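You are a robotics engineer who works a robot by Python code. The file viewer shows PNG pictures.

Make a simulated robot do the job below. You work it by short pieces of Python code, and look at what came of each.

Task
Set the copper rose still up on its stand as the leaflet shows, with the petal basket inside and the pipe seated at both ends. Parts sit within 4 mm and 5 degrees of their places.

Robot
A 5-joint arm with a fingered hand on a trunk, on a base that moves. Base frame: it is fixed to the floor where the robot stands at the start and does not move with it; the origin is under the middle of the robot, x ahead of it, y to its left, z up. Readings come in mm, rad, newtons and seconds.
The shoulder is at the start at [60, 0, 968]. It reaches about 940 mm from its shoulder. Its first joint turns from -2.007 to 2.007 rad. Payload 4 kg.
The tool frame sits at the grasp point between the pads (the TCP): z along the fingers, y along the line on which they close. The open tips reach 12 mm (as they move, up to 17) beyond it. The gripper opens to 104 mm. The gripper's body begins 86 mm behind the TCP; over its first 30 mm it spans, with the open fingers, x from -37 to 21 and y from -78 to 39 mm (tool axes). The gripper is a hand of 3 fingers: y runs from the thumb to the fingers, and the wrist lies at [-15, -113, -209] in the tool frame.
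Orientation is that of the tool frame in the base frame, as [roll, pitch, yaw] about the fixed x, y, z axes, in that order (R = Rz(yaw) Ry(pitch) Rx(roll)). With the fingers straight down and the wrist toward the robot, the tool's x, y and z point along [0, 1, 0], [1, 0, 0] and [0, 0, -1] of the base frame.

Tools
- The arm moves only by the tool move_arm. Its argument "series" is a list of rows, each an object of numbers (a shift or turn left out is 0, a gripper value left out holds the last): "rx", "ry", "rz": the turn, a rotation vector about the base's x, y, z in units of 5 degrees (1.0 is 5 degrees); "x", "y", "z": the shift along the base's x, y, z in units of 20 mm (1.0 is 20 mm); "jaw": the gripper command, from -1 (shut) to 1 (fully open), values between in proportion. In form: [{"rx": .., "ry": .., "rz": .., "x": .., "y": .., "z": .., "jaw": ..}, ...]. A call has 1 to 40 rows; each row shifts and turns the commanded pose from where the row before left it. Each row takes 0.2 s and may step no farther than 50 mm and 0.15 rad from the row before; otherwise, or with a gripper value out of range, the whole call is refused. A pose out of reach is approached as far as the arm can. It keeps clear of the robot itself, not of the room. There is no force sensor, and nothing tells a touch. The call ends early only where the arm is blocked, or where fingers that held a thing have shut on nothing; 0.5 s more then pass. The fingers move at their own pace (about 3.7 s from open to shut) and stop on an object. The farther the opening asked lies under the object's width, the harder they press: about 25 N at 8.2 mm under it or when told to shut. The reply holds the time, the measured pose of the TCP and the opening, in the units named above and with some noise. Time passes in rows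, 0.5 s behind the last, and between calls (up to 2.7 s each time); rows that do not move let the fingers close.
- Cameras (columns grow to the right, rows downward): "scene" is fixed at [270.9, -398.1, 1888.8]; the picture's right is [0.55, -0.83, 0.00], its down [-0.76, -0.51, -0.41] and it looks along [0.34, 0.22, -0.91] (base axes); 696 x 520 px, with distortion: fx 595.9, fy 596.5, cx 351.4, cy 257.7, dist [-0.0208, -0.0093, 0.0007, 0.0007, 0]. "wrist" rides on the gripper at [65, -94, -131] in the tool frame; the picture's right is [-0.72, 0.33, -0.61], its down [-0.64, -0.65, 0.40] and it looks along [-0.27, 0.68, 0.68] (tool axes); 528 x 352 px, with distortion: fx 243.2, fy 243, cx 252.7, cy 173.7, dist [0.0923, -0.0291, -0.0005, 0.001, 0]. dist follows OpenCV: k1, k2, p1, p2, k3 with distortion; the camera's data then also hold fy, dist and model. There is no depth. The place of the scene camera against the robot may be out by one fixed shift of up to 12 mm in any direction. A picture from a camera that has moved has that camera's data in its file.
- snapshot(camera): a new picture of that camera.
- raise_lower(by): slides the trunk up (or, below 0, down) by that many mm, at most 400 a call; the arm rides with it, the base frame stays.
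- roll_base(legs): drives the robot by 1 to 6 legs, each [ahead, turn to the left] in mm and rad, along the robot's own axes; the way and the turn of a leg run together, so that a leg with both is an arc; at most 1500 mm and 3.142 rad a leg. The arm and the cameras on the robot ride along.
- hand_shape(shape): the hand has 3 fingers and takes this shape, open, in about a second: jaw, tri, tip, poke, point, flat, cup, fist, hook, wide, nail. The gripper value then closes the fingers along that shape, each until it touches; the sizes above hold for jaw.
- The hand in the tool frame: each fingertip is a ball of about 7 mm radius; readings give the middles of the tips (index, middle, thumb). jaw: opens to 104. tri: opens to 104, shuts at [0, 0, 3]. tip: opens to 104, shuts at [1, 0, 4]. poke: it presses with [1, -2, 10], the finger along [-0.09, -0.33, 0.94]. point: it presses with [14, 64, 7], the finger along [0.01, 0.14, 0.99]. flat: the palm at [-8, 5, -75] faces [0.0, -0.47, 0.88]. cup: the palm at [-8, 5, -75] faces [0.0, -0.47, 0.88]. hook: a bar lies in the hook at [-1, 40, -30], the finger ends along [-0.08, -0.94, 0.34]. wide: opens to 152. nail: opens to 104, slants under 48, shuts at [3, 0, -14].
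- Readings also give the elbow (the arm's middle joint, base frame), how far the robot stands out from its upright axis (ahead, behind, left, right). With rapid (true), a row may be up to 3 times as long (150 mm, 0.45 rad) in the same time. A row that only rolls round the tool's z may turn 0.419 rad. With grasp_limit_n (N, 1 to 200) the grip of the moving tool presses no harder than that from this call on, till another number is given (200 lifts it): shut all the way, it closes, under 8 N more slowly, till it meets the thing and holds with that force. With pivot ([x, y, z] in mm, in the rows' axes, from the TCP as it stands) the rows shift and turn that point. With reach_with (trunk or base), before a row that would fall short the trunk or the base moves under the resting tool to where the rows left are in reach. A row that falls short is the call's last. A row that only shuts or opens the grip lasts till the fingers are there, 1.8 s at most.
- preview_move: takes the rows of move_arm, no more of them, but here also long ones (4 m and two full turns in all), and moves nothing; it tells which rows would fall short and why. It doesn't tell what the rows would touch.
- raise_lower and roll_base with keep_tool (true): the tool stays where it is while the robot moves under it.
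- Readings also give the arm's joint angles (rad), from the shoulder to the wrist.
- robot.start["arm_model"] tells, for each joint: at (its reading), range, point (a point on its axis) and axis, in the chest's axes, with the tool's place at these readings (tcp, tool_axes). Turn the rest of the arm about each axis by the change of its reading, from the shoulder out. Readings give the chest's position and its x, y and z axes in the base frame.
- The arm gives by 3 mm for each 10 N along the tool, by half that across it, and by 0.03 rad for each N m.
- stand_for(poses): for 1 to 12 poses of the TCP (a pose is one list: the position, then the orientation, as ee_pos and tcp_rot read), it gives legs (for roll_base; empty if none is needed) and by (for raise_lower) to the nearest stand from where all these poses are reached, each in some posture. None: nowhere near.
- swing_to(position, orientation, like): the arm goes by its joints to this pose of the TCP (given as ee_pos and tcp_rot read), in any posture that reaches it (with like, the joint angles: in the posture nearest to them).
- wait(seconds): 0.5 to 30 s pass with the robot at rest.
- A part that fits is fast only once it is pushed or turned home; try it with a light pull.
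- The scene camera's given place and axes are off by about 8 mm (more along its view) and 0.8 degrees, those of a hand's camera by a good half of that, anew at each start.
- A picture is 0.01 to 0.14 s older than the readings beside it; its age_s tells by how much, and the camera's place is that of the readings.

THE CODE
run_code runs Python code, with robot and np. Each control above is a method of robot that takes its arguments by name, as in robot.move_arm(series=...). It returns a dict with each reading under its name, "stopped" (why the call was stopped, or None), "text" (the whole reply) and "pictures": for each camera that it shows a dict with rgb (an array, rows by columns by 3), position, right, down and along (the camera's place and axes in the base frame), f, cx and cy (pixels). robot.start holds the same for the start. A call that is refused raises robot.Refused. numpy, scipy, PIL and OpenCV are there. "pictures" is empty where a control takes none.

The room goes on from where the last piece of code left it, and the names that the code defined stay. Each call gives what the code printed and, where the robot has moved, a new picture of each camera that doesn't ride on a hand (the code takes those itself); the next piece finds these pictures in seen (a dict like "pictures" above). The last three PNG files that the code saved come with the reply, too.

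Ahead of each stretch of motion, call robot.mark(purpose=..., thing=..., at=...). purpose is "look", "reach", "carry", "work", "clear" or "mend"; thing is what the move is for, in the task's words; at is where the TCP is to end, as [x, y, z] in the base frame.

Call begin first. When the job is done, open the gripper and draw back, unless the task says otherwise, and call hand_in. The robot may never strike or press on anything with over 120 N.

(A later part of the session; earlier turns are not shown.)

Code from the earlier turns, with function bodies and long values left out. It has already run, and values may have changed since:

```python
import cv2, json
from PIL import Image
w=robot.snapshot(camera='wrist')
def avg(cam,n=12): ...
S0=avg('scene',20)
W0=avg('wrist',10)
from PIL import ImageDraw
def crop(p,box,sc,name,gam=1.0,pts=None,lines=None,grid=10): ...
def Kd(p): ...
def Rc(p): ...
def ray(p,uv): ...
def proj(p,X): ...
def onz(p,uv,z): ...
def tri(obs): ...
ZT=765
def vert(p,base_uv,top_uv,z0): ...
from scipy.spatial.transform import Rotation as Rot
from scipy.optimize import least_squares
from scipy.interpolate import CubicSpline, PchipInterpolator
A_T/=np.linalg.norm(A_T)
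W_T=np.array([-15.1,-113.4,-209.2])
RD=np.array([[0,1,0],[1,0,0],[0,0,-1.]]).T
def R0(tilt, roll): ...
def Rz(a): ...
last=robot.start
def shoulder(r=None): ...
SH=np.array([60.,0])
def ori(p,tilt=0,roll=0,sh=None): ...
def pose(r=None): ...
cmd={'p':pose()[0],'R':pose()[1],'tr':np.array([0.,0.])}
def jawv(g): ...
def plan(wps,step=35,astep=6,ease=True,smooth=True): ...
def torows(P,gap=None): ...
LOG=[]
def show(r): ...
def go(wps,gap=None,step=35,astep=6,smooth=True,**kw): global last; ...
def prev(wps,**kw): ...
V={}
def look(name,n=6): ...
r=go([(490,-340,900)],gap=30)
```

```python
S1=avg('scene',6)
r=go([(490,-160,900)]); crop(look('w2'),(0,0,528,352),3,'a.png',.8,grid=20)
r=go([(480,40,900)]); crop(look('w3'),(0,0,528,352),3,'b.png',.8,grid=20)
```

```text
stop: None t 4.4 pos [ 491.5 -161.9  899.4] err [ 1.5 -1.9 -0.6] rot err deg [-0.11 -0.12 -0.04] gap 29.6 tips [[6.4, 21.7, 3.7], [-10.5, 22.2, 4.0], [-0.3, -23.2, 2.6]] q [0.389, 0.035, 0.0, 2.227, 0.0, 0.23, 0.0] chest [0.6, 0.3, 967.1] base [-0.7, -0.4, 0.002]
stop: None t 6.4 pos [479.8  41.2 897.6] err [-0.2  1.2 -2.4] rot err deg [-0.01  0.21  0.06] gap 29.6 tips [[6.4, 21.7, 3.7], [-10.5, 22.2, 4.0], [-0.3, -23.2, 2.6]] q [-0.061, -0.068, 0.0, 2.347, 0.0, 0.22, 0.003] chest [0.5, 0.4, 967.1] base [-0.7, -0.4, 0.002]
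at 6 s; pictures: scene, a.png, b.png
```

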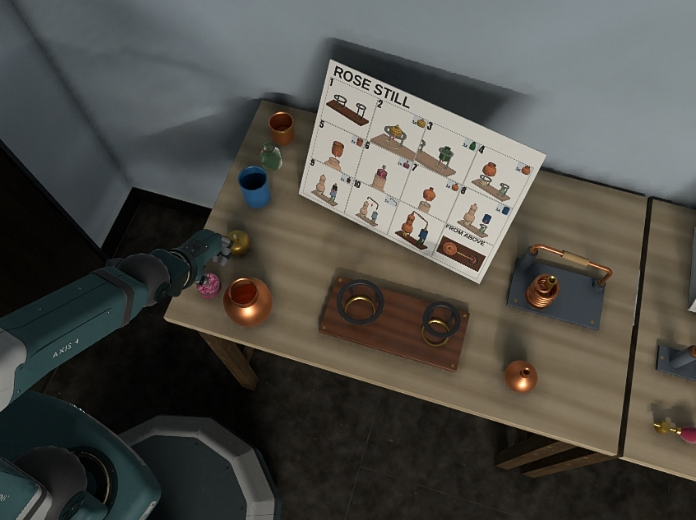

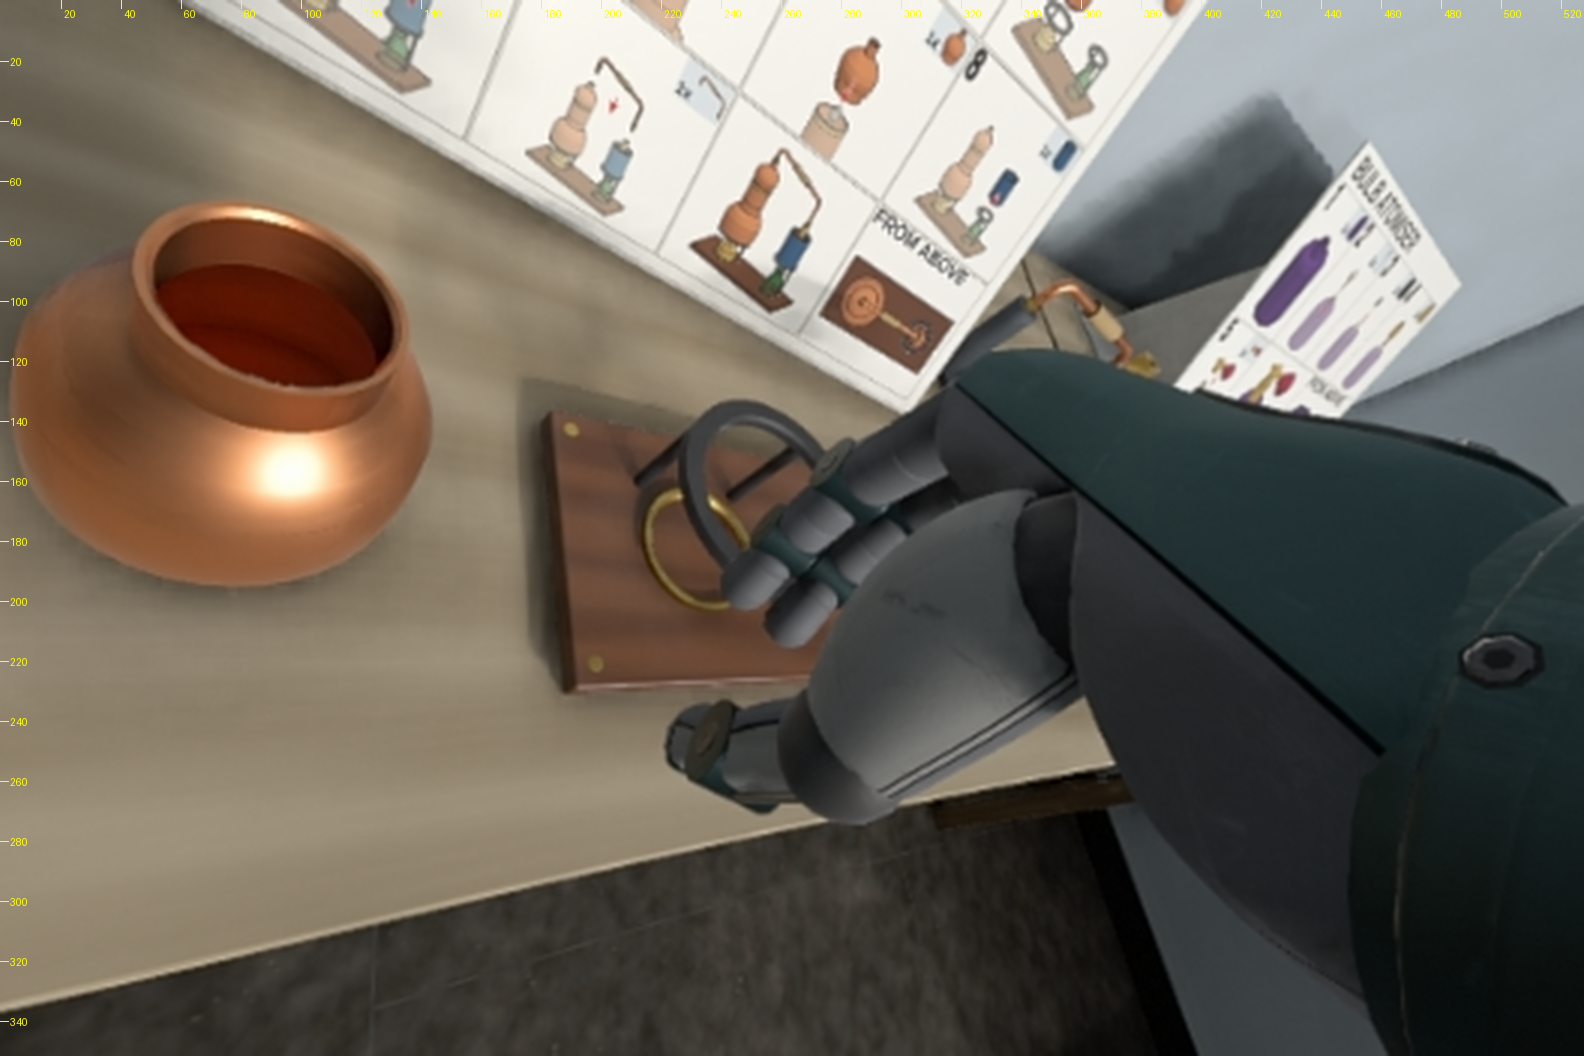

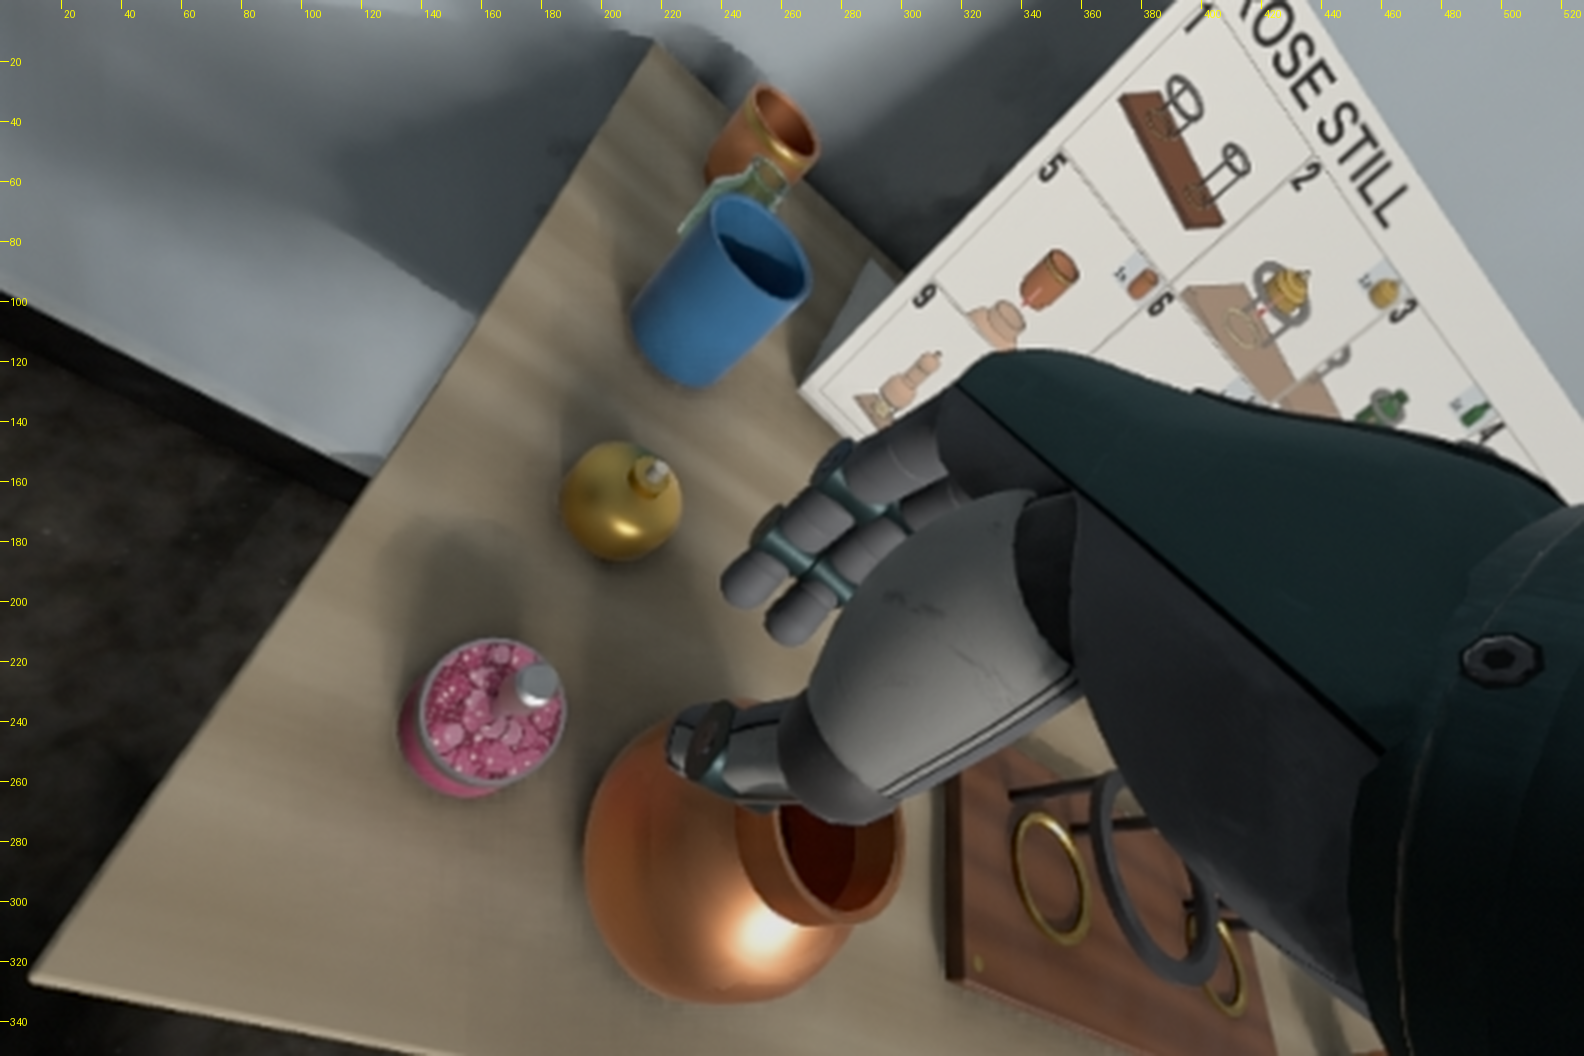

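```python
S3=avg('scene',12); V['s0']=S0; V['s3']=S3
print(vert(S3,(249.5,304),(243.5,292),ZT))
print('pot rim, first scene + w2',tri([(S0,(276.8,264)),(V['w2'],(89.5,98.5))]))
print('pot rim, last scene + w3',tri([(S3,(243.5,292)),(V['w3'],(279,277))]))
def blob(p,uv,r=4,fn=lambda a:a[...,1]-0.5*a[...,0]-0.2*a[...,2]):
    uv=np.array(uv,float)
    for it in range(3):
        g=np.arange(-r,r+.01,.25); U,Vv=np.meshgrid(uv[0]+g,uv[1]+g)
        a=fn(cv2.remap(p['rgbf'].astype(np.float32),U.astype(np.float32),Vv.astype(np.float32),cv2.INTER_CUBIC))
        m=np.hypot(U-uv[0],Vv-uv[1])<=r; c=np.hypot(U-uv[0],Vv-uv[1])<=1.2
        th=(np.percentile(a[m],25)+a[c].max())/2; wgt=np.clip(a-th,0,None)*m
        uv=np.array([(U*wgt).sum(),(Vv*wgt).sum()])/wgt.sum()
    return uv
OBS={'FR':{'s0':(452.2,365.1),'w1':(226.2,164.5)},'BL':{'s0':(339.6,279.6),'w2':(189.8,142.5)},'FL':{'s0':(323.7,327.1),'w2':(197.8,220.5),'w3':(325.5,320.5)}}
for k in OBS:
    for v in OBS[k]:
        b=blob(V[v],OBS[k][v],3 if v[0]=='s' else 4); print(k,v,b); OBS[k][v]=tuple(b)
def tiles(items,r=12,sc=10,name='a.png',gam=.75,ncol=6):
    ims=[]
    for v,uv in items:
        p=V[v]; H,Wd=p['rgb'].shape[:2]; x=int(np.clip(round(uv[0])-r,0,Wd-2*r)); y=int(np.clip(round(uv[1])-r,0,H-2*r))
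        im=crop(p,(x,y,x+2*r,y+2*r),sc,None,gam,pts=[uv],grid=5); ImageDraw.Draw(im).text((60,2*r*sc-14),'%s %.1f %.1f'%(v,*uv),fill=(0,255,255)); ims.append(im)
    n=2*r*sc; o=Image.new('RGB',(n*min(ncol,len(ims)),n*((len(ims)-1)//ncol+1)))
    for i,im in enumerate(ims): o.paste(im,(i%ncol*n,i//ncol*n))
    o.save(name)
OBS.update({'lBR':{'s0':(479.5,283.5),'w1':(184.3,61.8),'w2':(301.2,137.4)},'lBL':{'s0':(298.3,193.7),'w3':(265.5,128.8)},
'tFL':{'s0':(163.5,317.5),'w3':(8.8,324.5)},'tBL':{'s0':(261.5,99.5),'w3':(217.8,12.8)},'tFR':{'s0':(618,454),'w0':(168,54)},
'hR':{'s0':(591.8,321.5),'w1':(277.8,81.5)},'dome':{'s0':(525.7,371.5),'w1':(298.2,131.8),'w0':(49.2,3)},'coil':{'s0':(551.7,279.3),'w1':(283.2,18.5)},
'wick':{'s0':(234.2,235.3),'w3':(219.2,155.5)},'knob':{'s0':(203.8,277.5),'w3':(178.5,226.8)},'tub':{'s0':(251.8,177.5),'w3':(252.8,82)},'col':{'s0':(280.5,121.7),'w3':(260.5,40)},
'cFR':{'s0':(455.5,371),'w1':(232,169)},'cFL':{'s0':(318,330),'w2':(189,228.5),'w3':(321,326)}})
tiles([(v,uv) for k in list(OBS)[3:] for v,uv in OBS[k].items()])
```

```text
(array([489.25,  -8.52, 765.  ]), np.float64(68.5), np.float64(0.3617648727003302), np.float64(1.9944266773648984))
pot rim, first scene + w2 (array([555.5 , -45.56, 877.82]), [array([1. , 1.8]), array([-4.5, -5.6])])
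pot rim, last scene + w3 (array([481.58, -20.41, 866.26]), [array([-0. ,  0.2]), array([ 0.1, -0.5])])
FR s0 [452.3  365.21]
FR w1 [226.33 164.79]
BL s0 [339.66 279.75]
BL w2 [190.02 142.73]
FL s0 [323.64 327.25]
FL w2 [198.3  220.99]
FL w3 [325.59 320.77]
at 6 s; pictures: a.png
```

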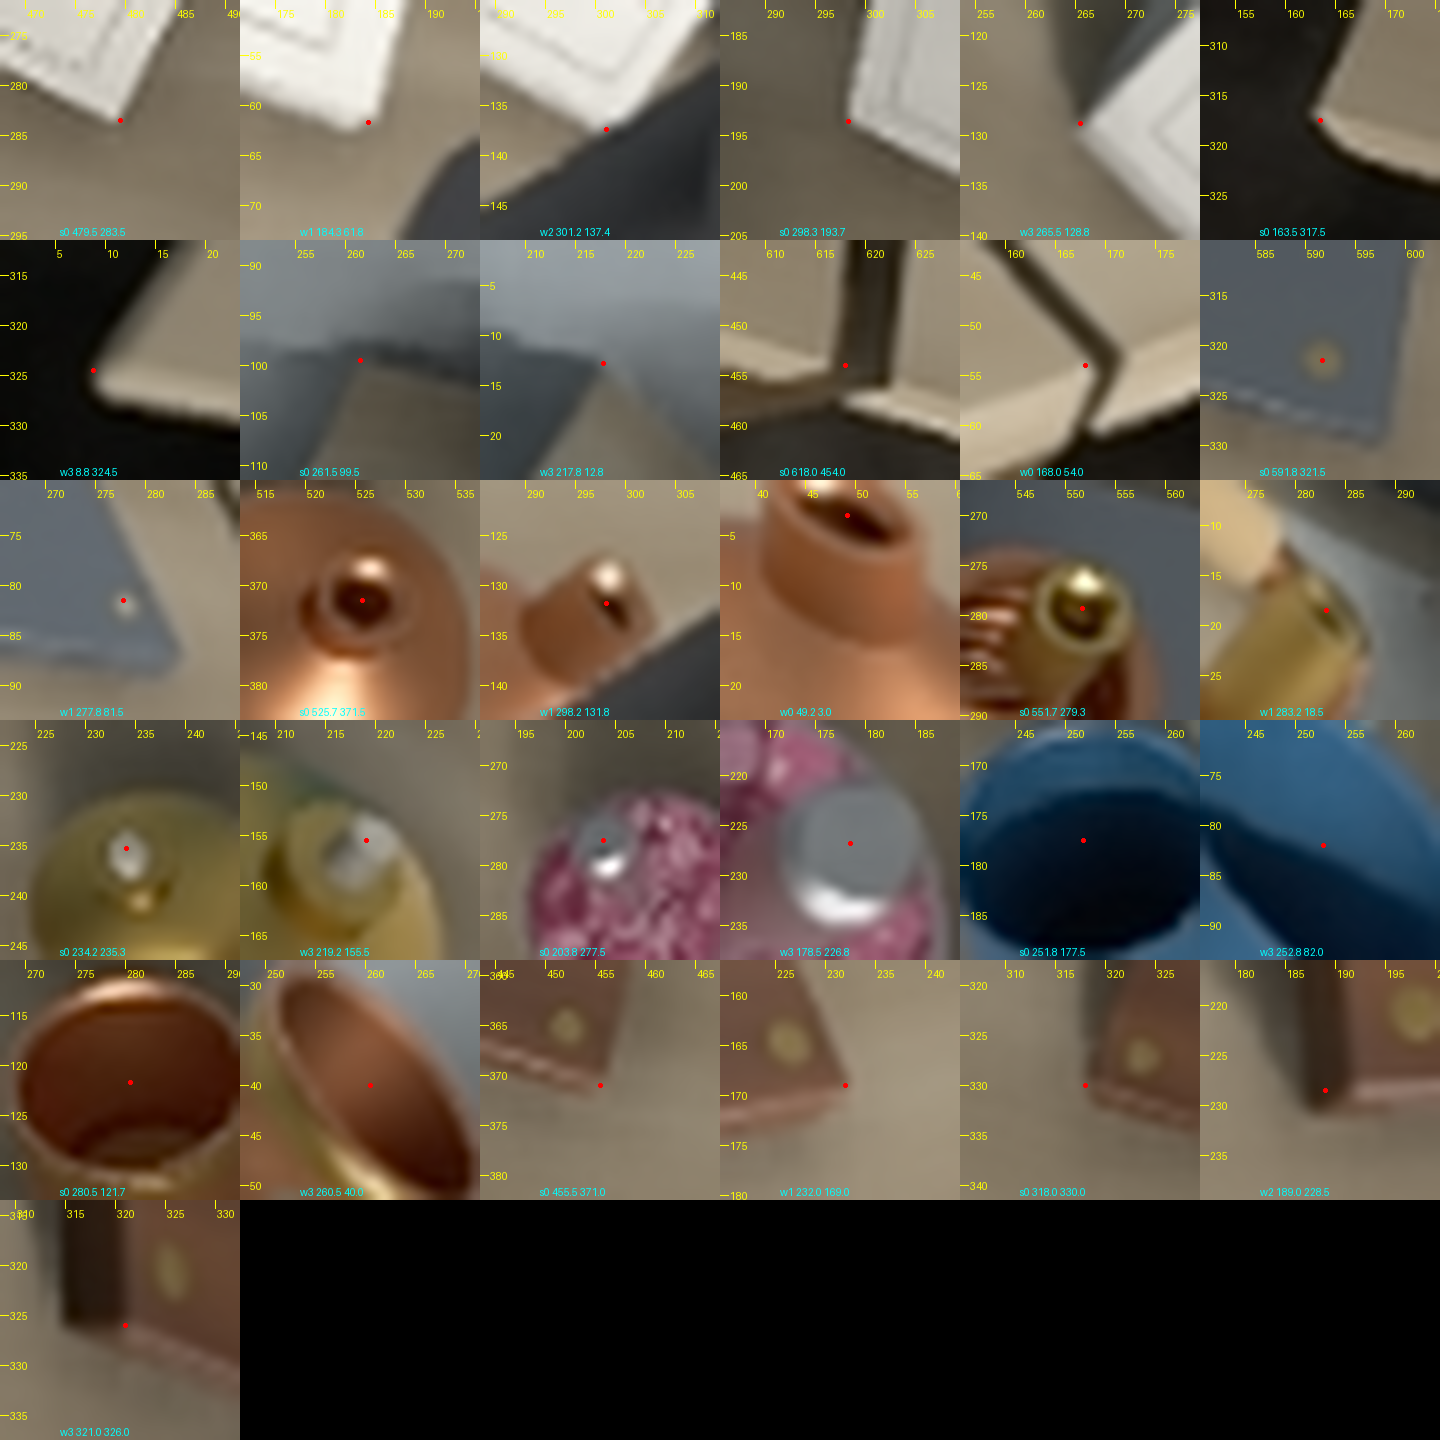

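```python
OBS['lBR']={'s0':(479.3,284),'w1':(184.8,62.6),'w2':(301.3,138)}
OBS['lBL']={'s0':(298.0,193.8),'w3':(265.2,128.9)}
OBS['tFL']={'s0':(163.2,317.5),'w3':(9.2,325.3)}
OBS['tFR']={'s0':(616.3,454.5),'w0':(168.8,54.2)}
OBS['hR']['w1']=(278.1,81.9); OBS['dome']['w1']=(298.8,131.9); OBS['coil']['w1']=(283.4,18.7); OBS['wick']['w3']=(219.8,155.8); OBS['knob']={'s0':(203.6,277.2),'w3':(179.6,226.6)}
OBS['cFR']={'s0':(455.3,370.5),'w1':(231.8,169.3)}; OBS['cFL']={'s0':(318.2,329.8),'w2':(191.7,228.5),'w3':(321,326.2)}
OBS['col']['w3']=(260.8,40.4)
SIG={k:(.3 if k in('FR','BL','FL','hR') else .7) for k in OBS}; SIG['tBL']=SIG['tub']=SIG['tFL']=1.2
def adj(p,d):
    R=Rc(p); Rn=R@Rot.from_rotvec(np.radians(d[3:6])).as_matrix(); q=dict(p); q.update(position=p['position']+R@d[:3],right=Rn[:,0],down=Rn[:,1],along=Rn[:,2]); return q
CAL={'w':np.zeros(6),'s':np.zeros(6)}; PV={}
def cam(v): return adj(V[v],CAL[v[0]]+PV.get(v,0))
def tipsw(v):
    p,R=pose(V[v]['read']); return p+np.array(V[v]['read']['fingertips'])@R.T
for v in ('w0','w1','w2','w3'):
    p,R=pose(V[v]['read']); print(v,(V[v]['position']-p)@R,np.degrees(Rot.from_matrix(R.T@Rc(V[v])).as_rotvec()),proj(V[v],tipsw(v)).ravel())
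def sph(c,X,r):
    d=X-c['position']; d/=np.linalg.norm(d); a=np.cross(d,[0,0,1.]); a/=np.linalg.norm(a); b=np.cross(d,a); t=np.linspace(0,2*np.pi,40)[:,None]
    return proj(c,X+r*(a*np.cos(t)+b*np.sin(t)))
TIPOBS=[]
def bundle():
    global PTS
    keys=list(OBS); wv=sorted({v for k in OBS for v in OBS[k] if v[0]=='w'})
    x0=np.r_[CAL['w'],CAL['s'],np.zeros(6*len(wv)),np.concatenate([tri([(cam(v),uv) for v,uv in OBS[k].items()])[0] for k in keys])]
    def res(x):
        CAL['w'],CAL['s']=x[:6],x[6:12]
        for i,v in enumerate(wv): PV[v]=x[12+6*i:18+6*i]
        P=x[12+6*len(wv):].reshape(-1,3); C={v:cam(v) for v in wv+['s0']}
        o=[x[:3]/3,x[3:6]/.35,x[6:9]/8,x[9:12]/.6]+[PV[v]/[.5,.5,.5,.1,.1,.1] for v in wv]
        for k,X in zip(keys,P):
            for v,uv in OBS[k].items(): o.append((proj(C[v],X)-uv)/SIG[k])
        D=dict(zip(keys,P))
        o.append(np.array([D['FR'][2]-D['FL'][2],D['BL'][2]-D['FL'][2]])/.2); o.append(np.array([D['tFR'][2]-D['tFL'][2],D['tBL'][2]-D['tFL'][2],D['lBL'][2]-D['lBR'][2]])/1)
        for v,i,uv in TIPOBS: o.append((proj(adj(V[v],CAL['w']),tipsw(v)[i])-uv)/.7)
        return np.concatenate(o)
    s=least_squares(res,x0,loss='soft_l1'); res(s.x); PTS=dict(zip(keys,s.x[12+6*len(wv):].reshape(-1,3)))
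    sd=np.sqrt(np.diag(np.linalg.inv(s.jac.T@s.jac)))
    print('cost',s.cost,CAL,'sd',sd[:12]); print(PV)
    for k in keys: print(k,PTS[k],[np.round(proj(cam(v),PTS[k])-uv,1).tolist() for v,uv in OBS[k].items()])
bundle()
c=adj(V['w2'],CAL['w']); crop(V['w2'],(205,140,315,280),8,'a.png',.6,lines=[sph(c,X,7) for X in tipsw('w2')])
c=adj(V['w0'],CAL['w']); crop(V['w0'],(180,130,330,330),6,'b.png',.5,lines=[sph(c,X,7) for X in tipsw('w0')])
```

```text
w0 [  63.58  -93.12 -130.74] [-38.92  47.92 134.39] [262.4  165.6  276.08 176.91 204.92 311.85]
w1 [  64.16  -93.62 -132.09] [-38.74  48.05 134.31] [247.51 195.93 263.09 208.89 232.12 252.13]
w2 [  65.18  -93.84 -132.61] [-38.76  47.93 134.34] [248.22 196.4  263.71 209.29 233.02 252.45]
w3 [  64.77  -94.34 -130.96] [-38.67  48.06 134.52] [249.51 194.97 265.1  207.9  234.68 251.06]
cost 4.376457385076472 {'w': array([-2.01,  0.95, -2.72, -0.04, -0.08, -0.22]), 's': array([ 4.28,  7.11, -2.81,  0.02,  0.38,  0.8 ])} sd [3.24 2.68 3.99 0.27 0.26 0.26 7.43 6.68 6.04 0.32 0.37 0.29]
{'w0': array([-0.03, -0.07, -0.09,  0.03, -0.02,  0.01]), 'w1': array([ 0.11, -0.02,  0.06, -0.01,  0.03,  0.  ]), 'w2': array([-0.24,  0.13, -0.05, -0.02, -0.03, -0.  ]), 'w3': array([ 0.09, -0.  ,  0.03,  0.  ,  0.02, -0.03])}
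FR [ 597.23 -419.74  781.01] [[-0.2, 0.1], [0.1, -0.1]]
BL [ 627.91 -146.43  781.03] [[0.0, -0.2], [-0.0, 0.1]]
FL [ 528.   -174.98  781.03] [[0.1, 0.1], [-0.1, -0.0], [0.0, -0.0]]
lBR [ 775.47 -385.87  770.57] [[0.0, 0.0], [-0.2, 0.2], [0.3, -0.3]]
lBL [749.32  40.65 770.62] [[0.0, -0.1], [-0.1, 0.1]]
tFL [376.46 107.33 765.3 ] [[-0.1, -0.1], [0.0, 0.0]]
tBL [913.99 260.14 765.34] [[0.1, -0.1], [-0.2, 0.1]]
tFR [ 619.02 -749.59  765.28] [[-0.0, -0.2], [0.2, 0.1]]
hR [ 822.58 -608.2   776.05] [[-0.0, -0.1], [0.0, 0.1]]
dome [ 642.49 -535.89  833.94] [[0.2, 0.2], [-0.1, 0.4], [-0.2, -0.2]]
coil [ 797.83 -493.7   894.26] [[0.0, 0.1], [-0.0, -0.0]]
wick [583.3   77.59 811.57] [[-0.0, -0.0], [-0.0, 0.0]]
knob [475.81  66.44 825.74] [[0.0, -0.1], [-0.0, 0.1]]
tub [696.82 111.25 846.18] [[0.1, 0.1], [-0.0, -0.1]]
col [853.69 154.74 824.07] [[-0.0, -0.0], [0.0, 0.0]]
cFR [ 592.28 -429.62  778.35] [[-0.0, 0.1], [-0.0, -0.1]]
cFL [ 517.95 -168.88  780.56] [[0.0, 0.2], [-0.1, -0.1], [0.1, -0.0]]
at 6 s; pictures: a.png, b.png
```

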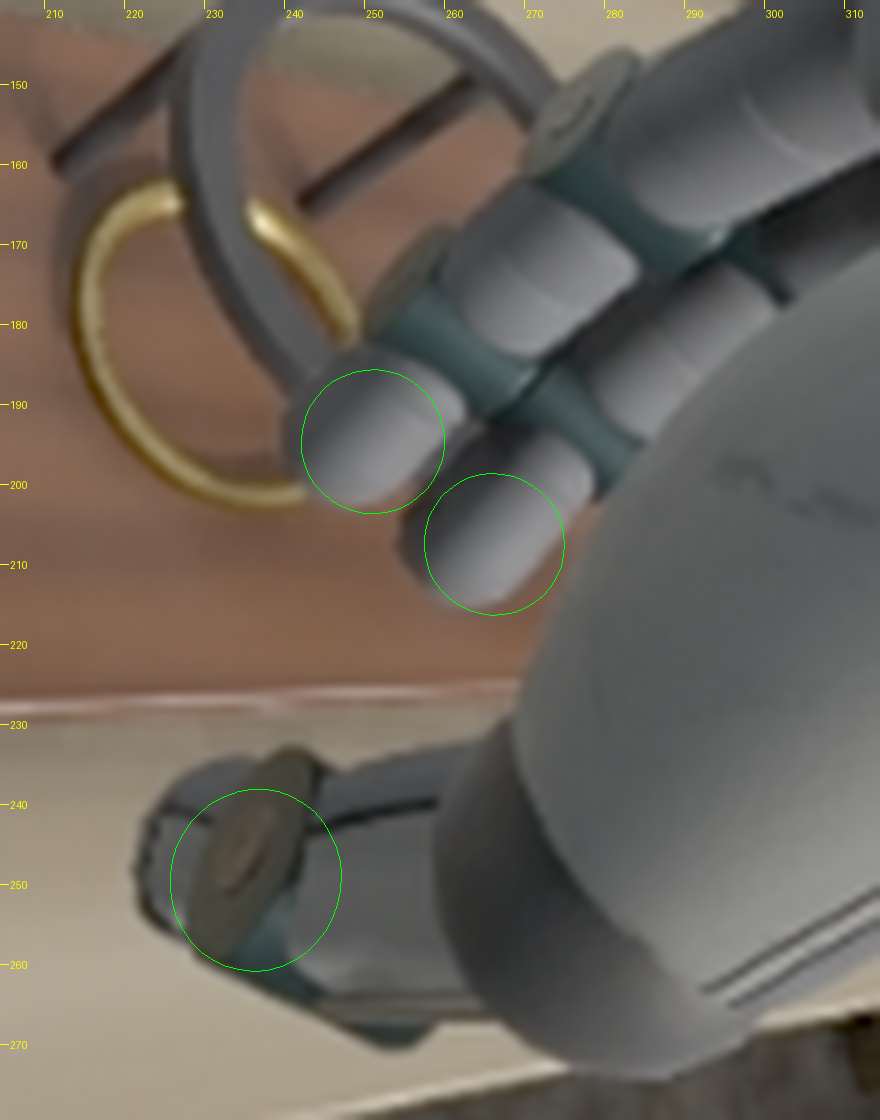

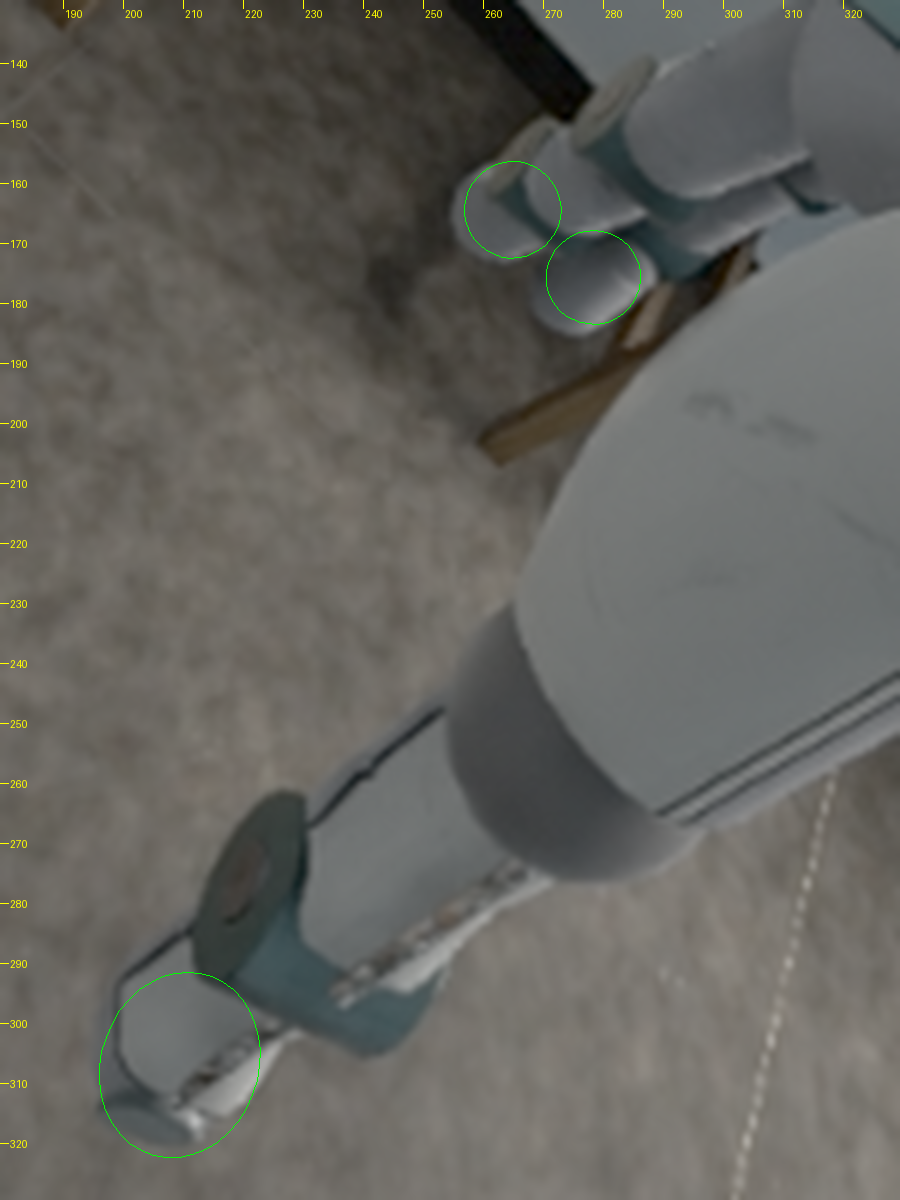

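```python
CT=np.array([64.7,-93.8,-131.3]); RCT=Rot.from_rotvec(np.radians([-38.77,47.99,134.39])).as_matrix()
def tcp(v):
    p=V[v] if isinstance(v,str) else v
    R=Rc(p)@RCT.T; return p['position']-R@CT,R
def tipsw(v):
    p,R=tcp(v); return p+np.array(V[v]['read']['fingertips'])@R.T
for v in ('w0','w1','w2','w3'): print(v,tcp(v)[0]-V[v]['cmd']['p'],np.degrees(Rot.from_matrix(tcp(v)[1]@V[v]['cmd']['R'].T).as_rotvec()))
TIPOBS=[('w2',0,(248.6,193.8)),('w2',1,(263.2,206.6)),('w0',0,(262.8,165)),('w0',1,(276.2,177.4))]
del OBS['cFR']
bundle()
def circ(c,X,r,t=None,Rm=None):
    t=np.linspace(0,2*np.pi,73) if t is None else t
    L=np.c_[r*np.cos(t),r*np.sin(t),0*t]
    return proj(c,np.array(X,float)+(L if Rm is None else L@Rm.T))
def cres(c,X,r,uv,m=0.,Rm=None):
    # signed px distance of points from the projected circle (outside +), less the tube radius m (signed)
    t=np.linspace(0,2*np.pi,361)[:-1]; L=np.c_[r*np.cos(t),r*np.sin(t),0*t]; P3=np.array(X,float)+(L if Rm is None else L@Rm.T); Q=proj(c,P3); uv=np.array(uv,float).reshape(-1,2)
    i=np.linalg.norm(uv[:,None]-Q[None],axis=2).argmin(1); T=Q[(i+1)%360]-Q[i-1]; N=np.c_[T[:,1],-T[:,0]]; N/=np.linalg.norm(N,axis=1)[:,None]
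    N*=np.sign(((Q[i]-Q.mean(0))*N).sum(1))[:,None]
    d=((uv-Q[i])*N).sum(1)
    if np.any(m!=0):
        ra=ray(c,Q[i]); rb=ray(c,Q[i]+N); rt=ray(c,Q[i]+T/np.linalg.norm(T,axis=1)[:,None]); n3=np.cross(ra,rt); n3/=np.linalg.norm(n3,axis=1)[:,None]
        d-=m/(np.abs((rb*n3).sum(1))*np.linalg.norm(P3[i]-c['position'],axis=1))
    return d
print(tri([(cam('s0'),(276.8,264)),(cam('w2'),(92,98.5))]),tri([(cam('s3'),(243.5,292)),(cam('w3'),(279,277))]))
crop(V['w1'],(150,50,260,165),10,'a.png',.7); crop(V['w1'],(0,35,110,190),8,'b.png',.7); crop(V['w3'],(175,135,240,200),16,'c.png',.7,grid=5)
```

```text
w0 [-1.14 -1.1  -0.46] [-0.03  0.1  -0.06]
w1 [-0.28 -1.64 -0.85] [ 0.08  0.   -0.21]
w2 [ 1.61 -1.42  0.68] [-0.12 -0.07  0.01]
w3 [-0.8   1.42 -2.86] [ 0.12  0.19 -0.02]
cost 5.718289982946502 {'w': array([ 0.4 ,  0.69, -4.54, -0.06, -0.02, -0.16]), 's': array([ 4.08,  7.14, -4.72,  0.02,  0.42,  0.87])} sd [0.91 0.88 3.23 0.24 0.24 0.21 7.34 6.46 4.33 0.32 0.37 0.23]
{'w0': array([-0.04, -0.08, -0.1 ,  0.04, -0.03,  0.01]), 'w1': array([ 0.11, -0.02,  0.06, -0.02,  0.03,  0.01]), 'w2': array([-0.24,  0.1 , -0.04, -0.02, -0.03,  0.  ]), 'w3': array([ 0.08,  0.03,  0.01, -0.01,  0.02, -0.03])}
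FR [ 595.96 -420.46  784.3 ] [[-0.2, 0.1], [0.1, -0.1]]
BL [ 627.05 -147.57  784.32] [[0.0, -0.2], [-0.0, 0.1]]
FL [ 527.22 -175.93  784.32] [[0.1, 0.1], [-0.1, -0.0], [0.0, -0.0]]
lBR [ 773.98 -386.89  774.  ] [[0.0, 0.0], [-0.2, 0.2], [0.3, -0.3]]
lBL [748.52  39.03 774.05] [[0.0, -0.1], [-0.1, 0.1]]
tFL [376.37 106.16 768.86] [[-0.1, -0.2], [0.0, 0.1]]
tBL [913.19 257.89 768.9 ] [[0.1, -0.1], [-0.1, 0.1]]
tFR [ 617.13 -749.83  768.85] [[-0.0, -0.1], [0.1, 0.1]]
hR [ 820.63 -608.93  779.59] [[-0.0, -0.1], [0.0, 0.1]]
dome [ 640.97 -536.53  837.19] [[0.2, 0.2], [-0.1, 0.4], [-0.2, -0.3]]
coil [ 796.15 -494.59  897.51] [[0.0, 0.1], [-0.0, -0.0]]
wick [582.81  76.18 814.85] [[-0.0, -0.0], [-0.0, 0.0]]
knob [475.45  65.22 828.96] [[0.0, -0.1], [-0.0, 0.1]]
tub [696.22 109.61 849.44] [[0.1, 0.1], [-0.0, -0.1]]
col [852.88 152.78 827.46] [[-0.0, -0.0], [0.0, 0.0]]
cFL [ 517.19 -169.82  783.84] [[0.0, 0.2], [-0.1, -0.1], [0.1, -0.0]]
(array([565.5 , -47.04, 860.05]), [array([-0.4, -0.6]), array([1.4, 1.8])]) (array([485.44, -28.93, 858.16]), [array([-0.1,  0.4]), array([ 0.2, -0.9])])
at 6 s; pictures: a.png, b.png, c.png
```

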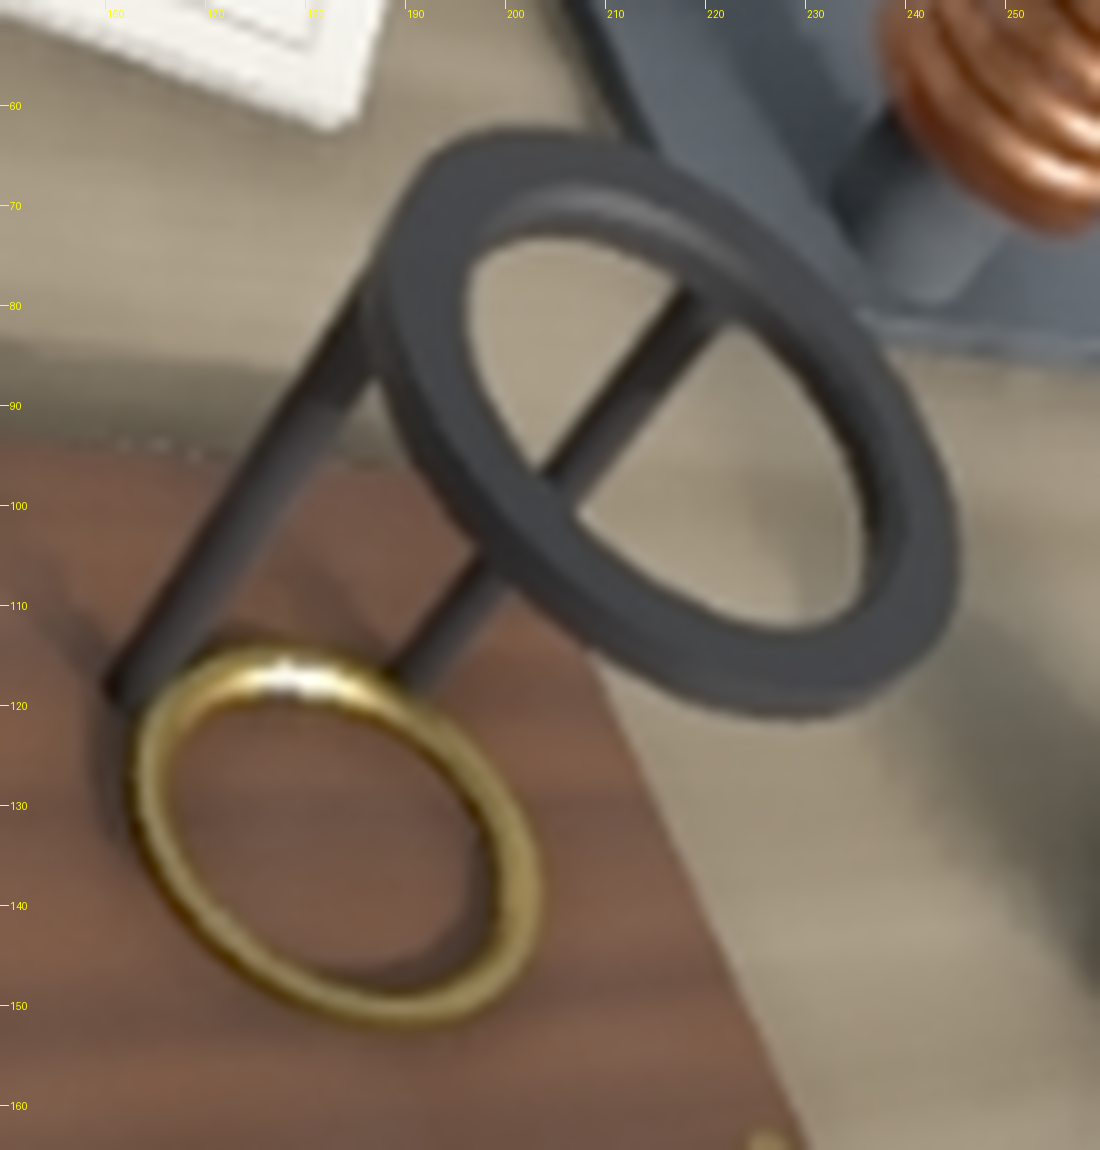

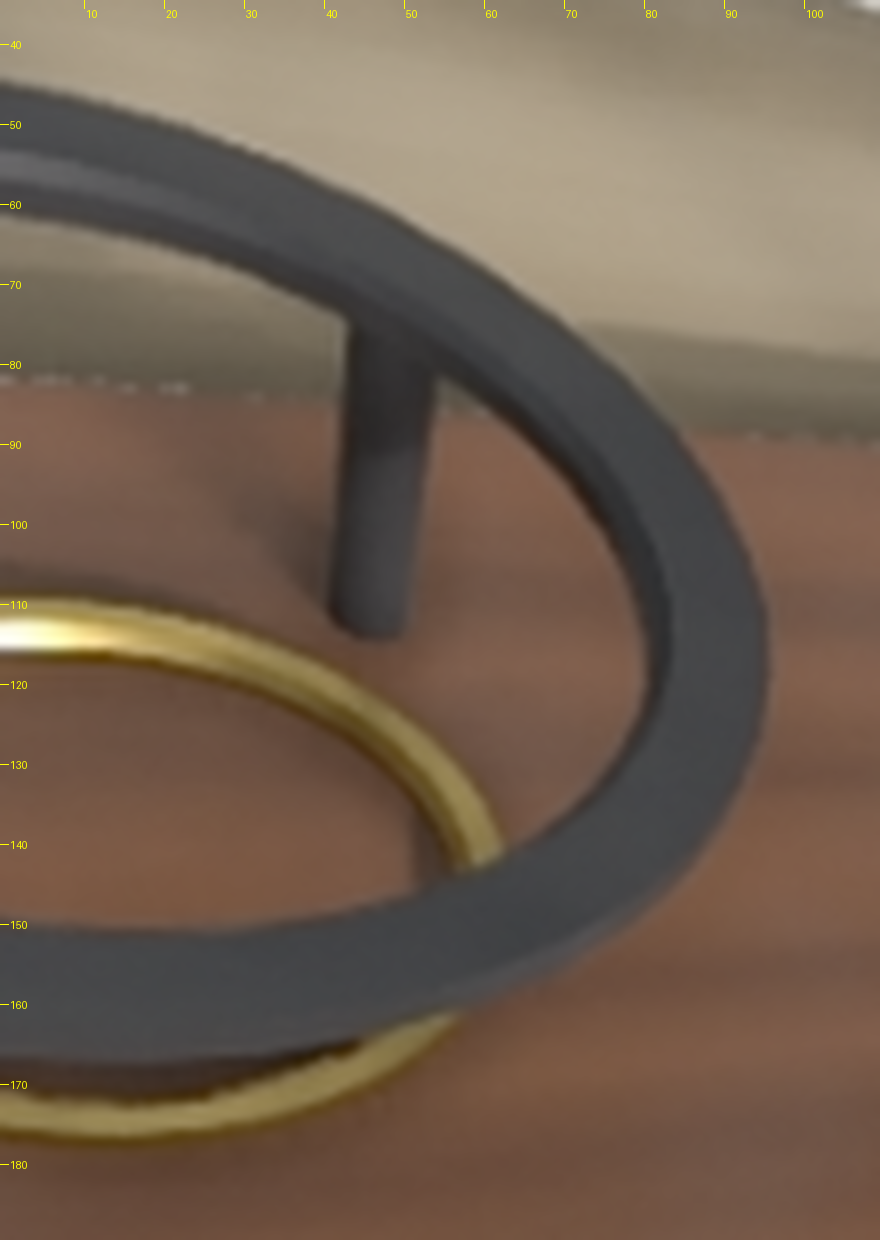

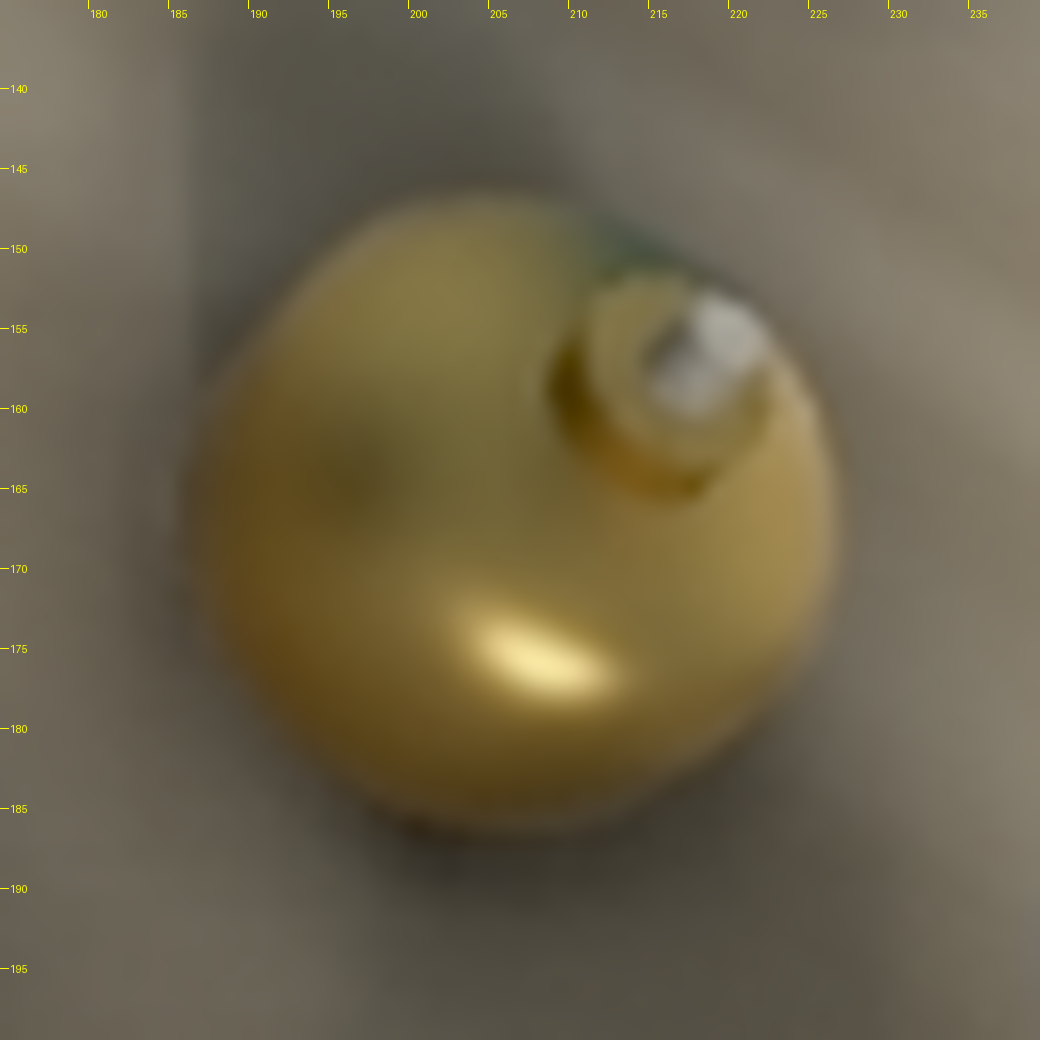

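```python
from matplotlib.path import Path as MPath
```

```text
Traceback (most recent call last):
  File "code10", line 1, in <module>
    from matplotlib.path import Path as MPath
ModuleNotFoundError: No module named 'matplotlib'
at 6 s; pictures: none, as the robot has not moved
```

```python
def sdpoly(P,poly):
    A=np.array(poly,float); B=np.roll(A,-1,0); E=B-A
    D=P[...,None,:]-A; t=np.clip((D*E).sum(-1)/((E*E).sum(-1)+1e-12),0,1); d=np.linalg.norm(D-t[...,None]*E,axis=-1).min(-1)
    y=P[...,1][...,None]; x=P[...,0][...,None]
    cr=((A[:,1]>y)!=(B[:,1]>y))&(x<A[:,0]+(y-A[:,1])*E[:,0]/(E[:,1]+1e-12))
    return np.where(cr.sum(-1)%2==1,-d,d)
def solid(prof): return [(-30,prof[0][1])]+list(prof)+[(-30,prof[-1][1])]
def sil(c,uv,X,poly,ax=(0,0,1.),span=75,n=301):
    r=ray(c,np.array(uv,float).reshape(-1,2)); X=np.array(X,float); ax=np.array(ax,float); ax=ax/np.linalg.norm(ax)
    zm=np.mean([min(q[1] for q in poly),max(q[1] for q in poly)])
    t0=r@(X+ax*zm-c['position']); T=t0[:,None]+np.linspace(-span,span,n)
    def f(T):
        P=c['position']+T[...,None]*r[:,None]-X; z=P@ax; rr=np.linalg.norm(P-z[...,None]*ax,axis=-1); return sdpoly(np.stack([rr,z],-1),poly)
    d=f(T); T2=T[np.arange(len(r)),d.argmin(1)][:,None]+np.linspace(-1,1,41)*2*span/n
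    return f(T2).min(1)
def px(L,box,sc): return np.array(L,float)/sc+np.array(box[:2])-.5
rect=lambda ri,ro,h:[(ri,0),(ro,0),(ro,-h),(ri,-h)]
EB={'w1':px([(520,126),(600,136),(430,160),(392,222),(790,245),(890,352),(943,460),(961,560),(935,642),(870,700),(790,720),(700,706),(620,668),(550,237),(480,258),(467,310),(490,395),(525,460),(640,258),(780,362),(840,450),(865,540),(845,608),(780,627),(680,600),(610,545),(440,515),(395,445)],(150,50),10),
's0':px([(1050,290),(1140,318),(1192,380),(1204,440),(1175,530),(1050,581),(960,548),(901,430),(935,340),(1050,545),(1130,512),(1163,450),(975,510)],(310,265),8)}
EA={'w1':px([(10,81),(150,111),(300,168),(450,245),(560,320),(660,410),(740,530),(770,660),(740,800),(660,900),(550,970),(450,1014),(300,1050),(100,1062),(10,216),(150,243),(300,297),(480,402),(580,505),(645,660),(615,770),(530,845),(400,896),(250,929),(100,932)],(0,35),8),
's0':px([(400,114),(520,155),(580,235),(593,300),(555,410),(400,481),(280,435),(216,300),(260,180),(400,443),(500,405),(556,300),(251,300),(300,405)],(310,265),8),
'w2':px([(169,150),(180,240),(215,320),(260,385),(240,120),(248,210),(285,290),(320,345)],(205,140),8)}
def fitring(E,x0):
    f=lambda x:np.concatenate([sil(cam(v),E[v],x[:3],rect(*x[3:6]))/(1.5 if v[0]=='s' else 1) for v in E])
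    s=least_squares(f,x0,diff_step=None,x_scale=1,loss='soft_l1',f_scale=.5,jac='3-point'); print(s.x,'rms',np.sqrt(np.mean(s.fun**2))); return s.x
RB=fitring(EB,[635,-361,872,26,34,5]); RA=fitring(EA,[592,-216,842,36,44,5])
GB={'w1':px([(295,680),(200,695),(150,780),(180,880),(270,968),(400,1008),(495,965),(520,880),(480,775),(400,708)],(150,50),10),'s0':px([(1000,451),(1080,480),(901,540),(930,610),(1005,645),(1080,620)],(310,265),8)}
GA={'w1':px([(10,628),(150,634),(300,678),(420,765),(478,845),(380,1058),(250,1103),(100,1120),(10,1108)],(0,35),8),'w2':px([(160,198),(105,235),(88,310),(120,410),(200,480),(280,497),(262,222),(320,280)],(205,140),8),'s0':px([(400,267),(320,297),(284,370),(480,297),(517,370)],(310,265),8)}
for G,x0 in((GA,[592,-216,786,28]),(GB,[635,-361,786,25])):
    s=least_squares(lambda x:np.concatenate([cres(cam(v),x[:3],x[3],G[v]) for v in G]),x0,diff_step=1e-4); print('gold',s.x,np.sqrt(np.mean(s.fun**2)))
def wire(c,X,prof,Rm=None): return [circ(c,np.array(X,float)+(np.array([0,0,z]) if Rm is None else Rm[:,2]*z),r,Rm=Rm) for r,z in prof]
ZT=769
BUR=[(21,0),(24,4),(24,18),(18,27),(7,31),(7,39),(2.5,39),(2.5,46)]
crop(V['w3'],(175,135,240,200),16,'c.png',.7,grid=5,lines=wire(cam('w3'),(582.8,76.2,ZT),BUR))
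```

```text
[ 633.44 -361.9   873.44   25.69   33.71    6.47] rms 0.32033753468536713
[ 592.55 -215.82  843.08   36.04   44.06    7.28] rms 0.41557030314832816
gold [ 591.97 -215.58  787.62   27.46] 0.37821670073331193
gold [ 633.75 -362.28  785.76   24.58] 0.29940036584731167
at 6 s; pictures: c.png
```

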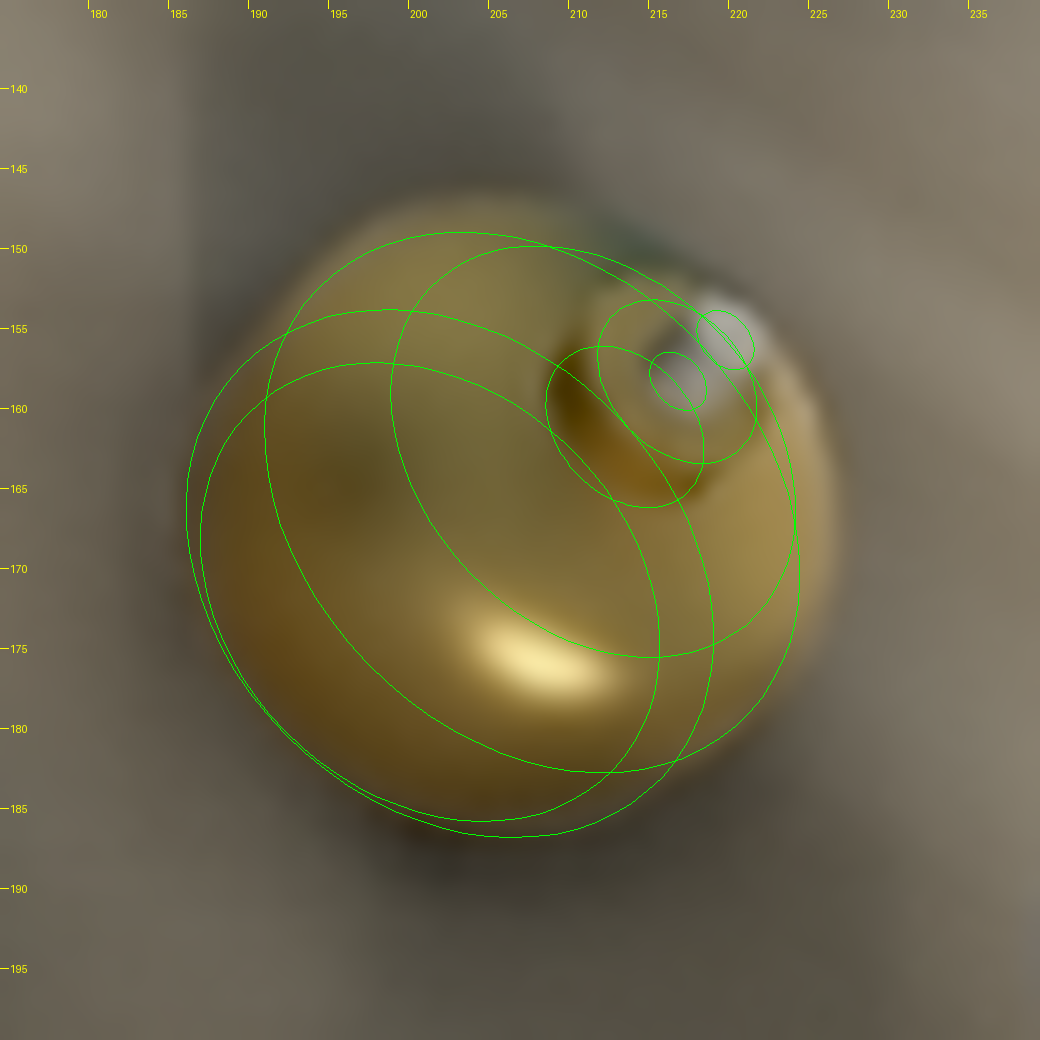

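```python
def toolcam():
    p=dict(V['w2']); p.update(position=CT,right=RCT[:,0],down=RCT[:,1],along=RCT[:,2]); return adj(p,CAL['w'])
TC=toolcam()
def onx(uv,x):
    r=ray(TC,uv); return TC['position']+r*(x-TC['position'][0])/r[0]
for n,uv,x in [('DIP',(255.5,174.5),14.5),('DIPc',(262,183),6),('PIP',(276.3,153.3),14.5),('PIPc',(285,163),5),('MCP',(326,143),3),('IP',(234.5,245.3),9),('IPc',(246,254),0),('tMCP',(280,251),0),
  ('oDIP',(266.5,155.5),14.5),('oPIP',(282,147),14.5),('oIP',(220,276),9),('oIPc',(231,286),0),('otMCP',(277,253),0),('thenar',(315,210),0),('thenar_in',(270,222),0),('thenar_in',(290,185),0),('thenar_in',(320,168),0),('tbase',(350,190),0)]:
    print(n,onx(uv,x))
cs=cam('s0')
print('flask',tri([(cs,(268,146.7)),(cam('w3'),(256.5,57.5))]), vert(cs,(271.7,161.5),(268,146.7),ZT))
print('leaflet top',tri([(cs,(330.8,82.5)),(cam('w3'),(397.5,5.5))]))
print('floor',onz(cs,[(133,194),(0,350),(105,255)],0))
crop(V['w3'],(200,15,290,135),10,'a.png',.7,grid=5); crop(S1,(250,300,450,420),7,'b.png',.6); crop(S3,(90,210,290,340),7,'c.png',.6)
```

```text
DIP [ 14.5   27.47 -11.75]
DIPc [  6.    26.84 -10.24]
PIP [ 14.5   40.25 -29.69]
PIPc [  5.    38.5  -30.12]
MCP [  3.    36.23 -65.39]
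IP [  9.   -31.86 -16.7 ]
IPc [  0.   -31.74 -16.68]
tMCP [  0.   -36.29 -46.9 ]
oDIP [ 14.5   48.73 -14.92]
oPIP [ 14.5   44.54 -34.15]
oIP [  9.   -49.95 -15.64]
oIPc [  0.   -50.2  -14.09]
otMCP [  0.   -37.   -45.04]
thenar [  0.   -17.19 -64.7 ]
thenar_in [  0.   -12.84 -29.78]
thenar_in [  0.    15.22 -37.77]
thenar_in [  0.    16.92 -61.79]
tbase [  0.   -12.73 -83.39]
flask (array([782.  , 133.66, 834.68]), [array([-0., -0.]), array([0., 0.])]) (array([786.71, 137.2 , 769.  ]), np.float64(57.5), np.float64(0.4498678255108487), np.float64(2.217725436133332))
leaflet top (array([ 879.91,   33.12, 1003.59]), [array([-0.1, -0.2]), array([-0. ,  0.3])])
floor [[756.61 856.48   0.  ]
 [ 73.51 837.91   0.  ]
 [517.55 776.56   0.  ]]
at 6 s; pictures: a.png, b.png, c.png
```

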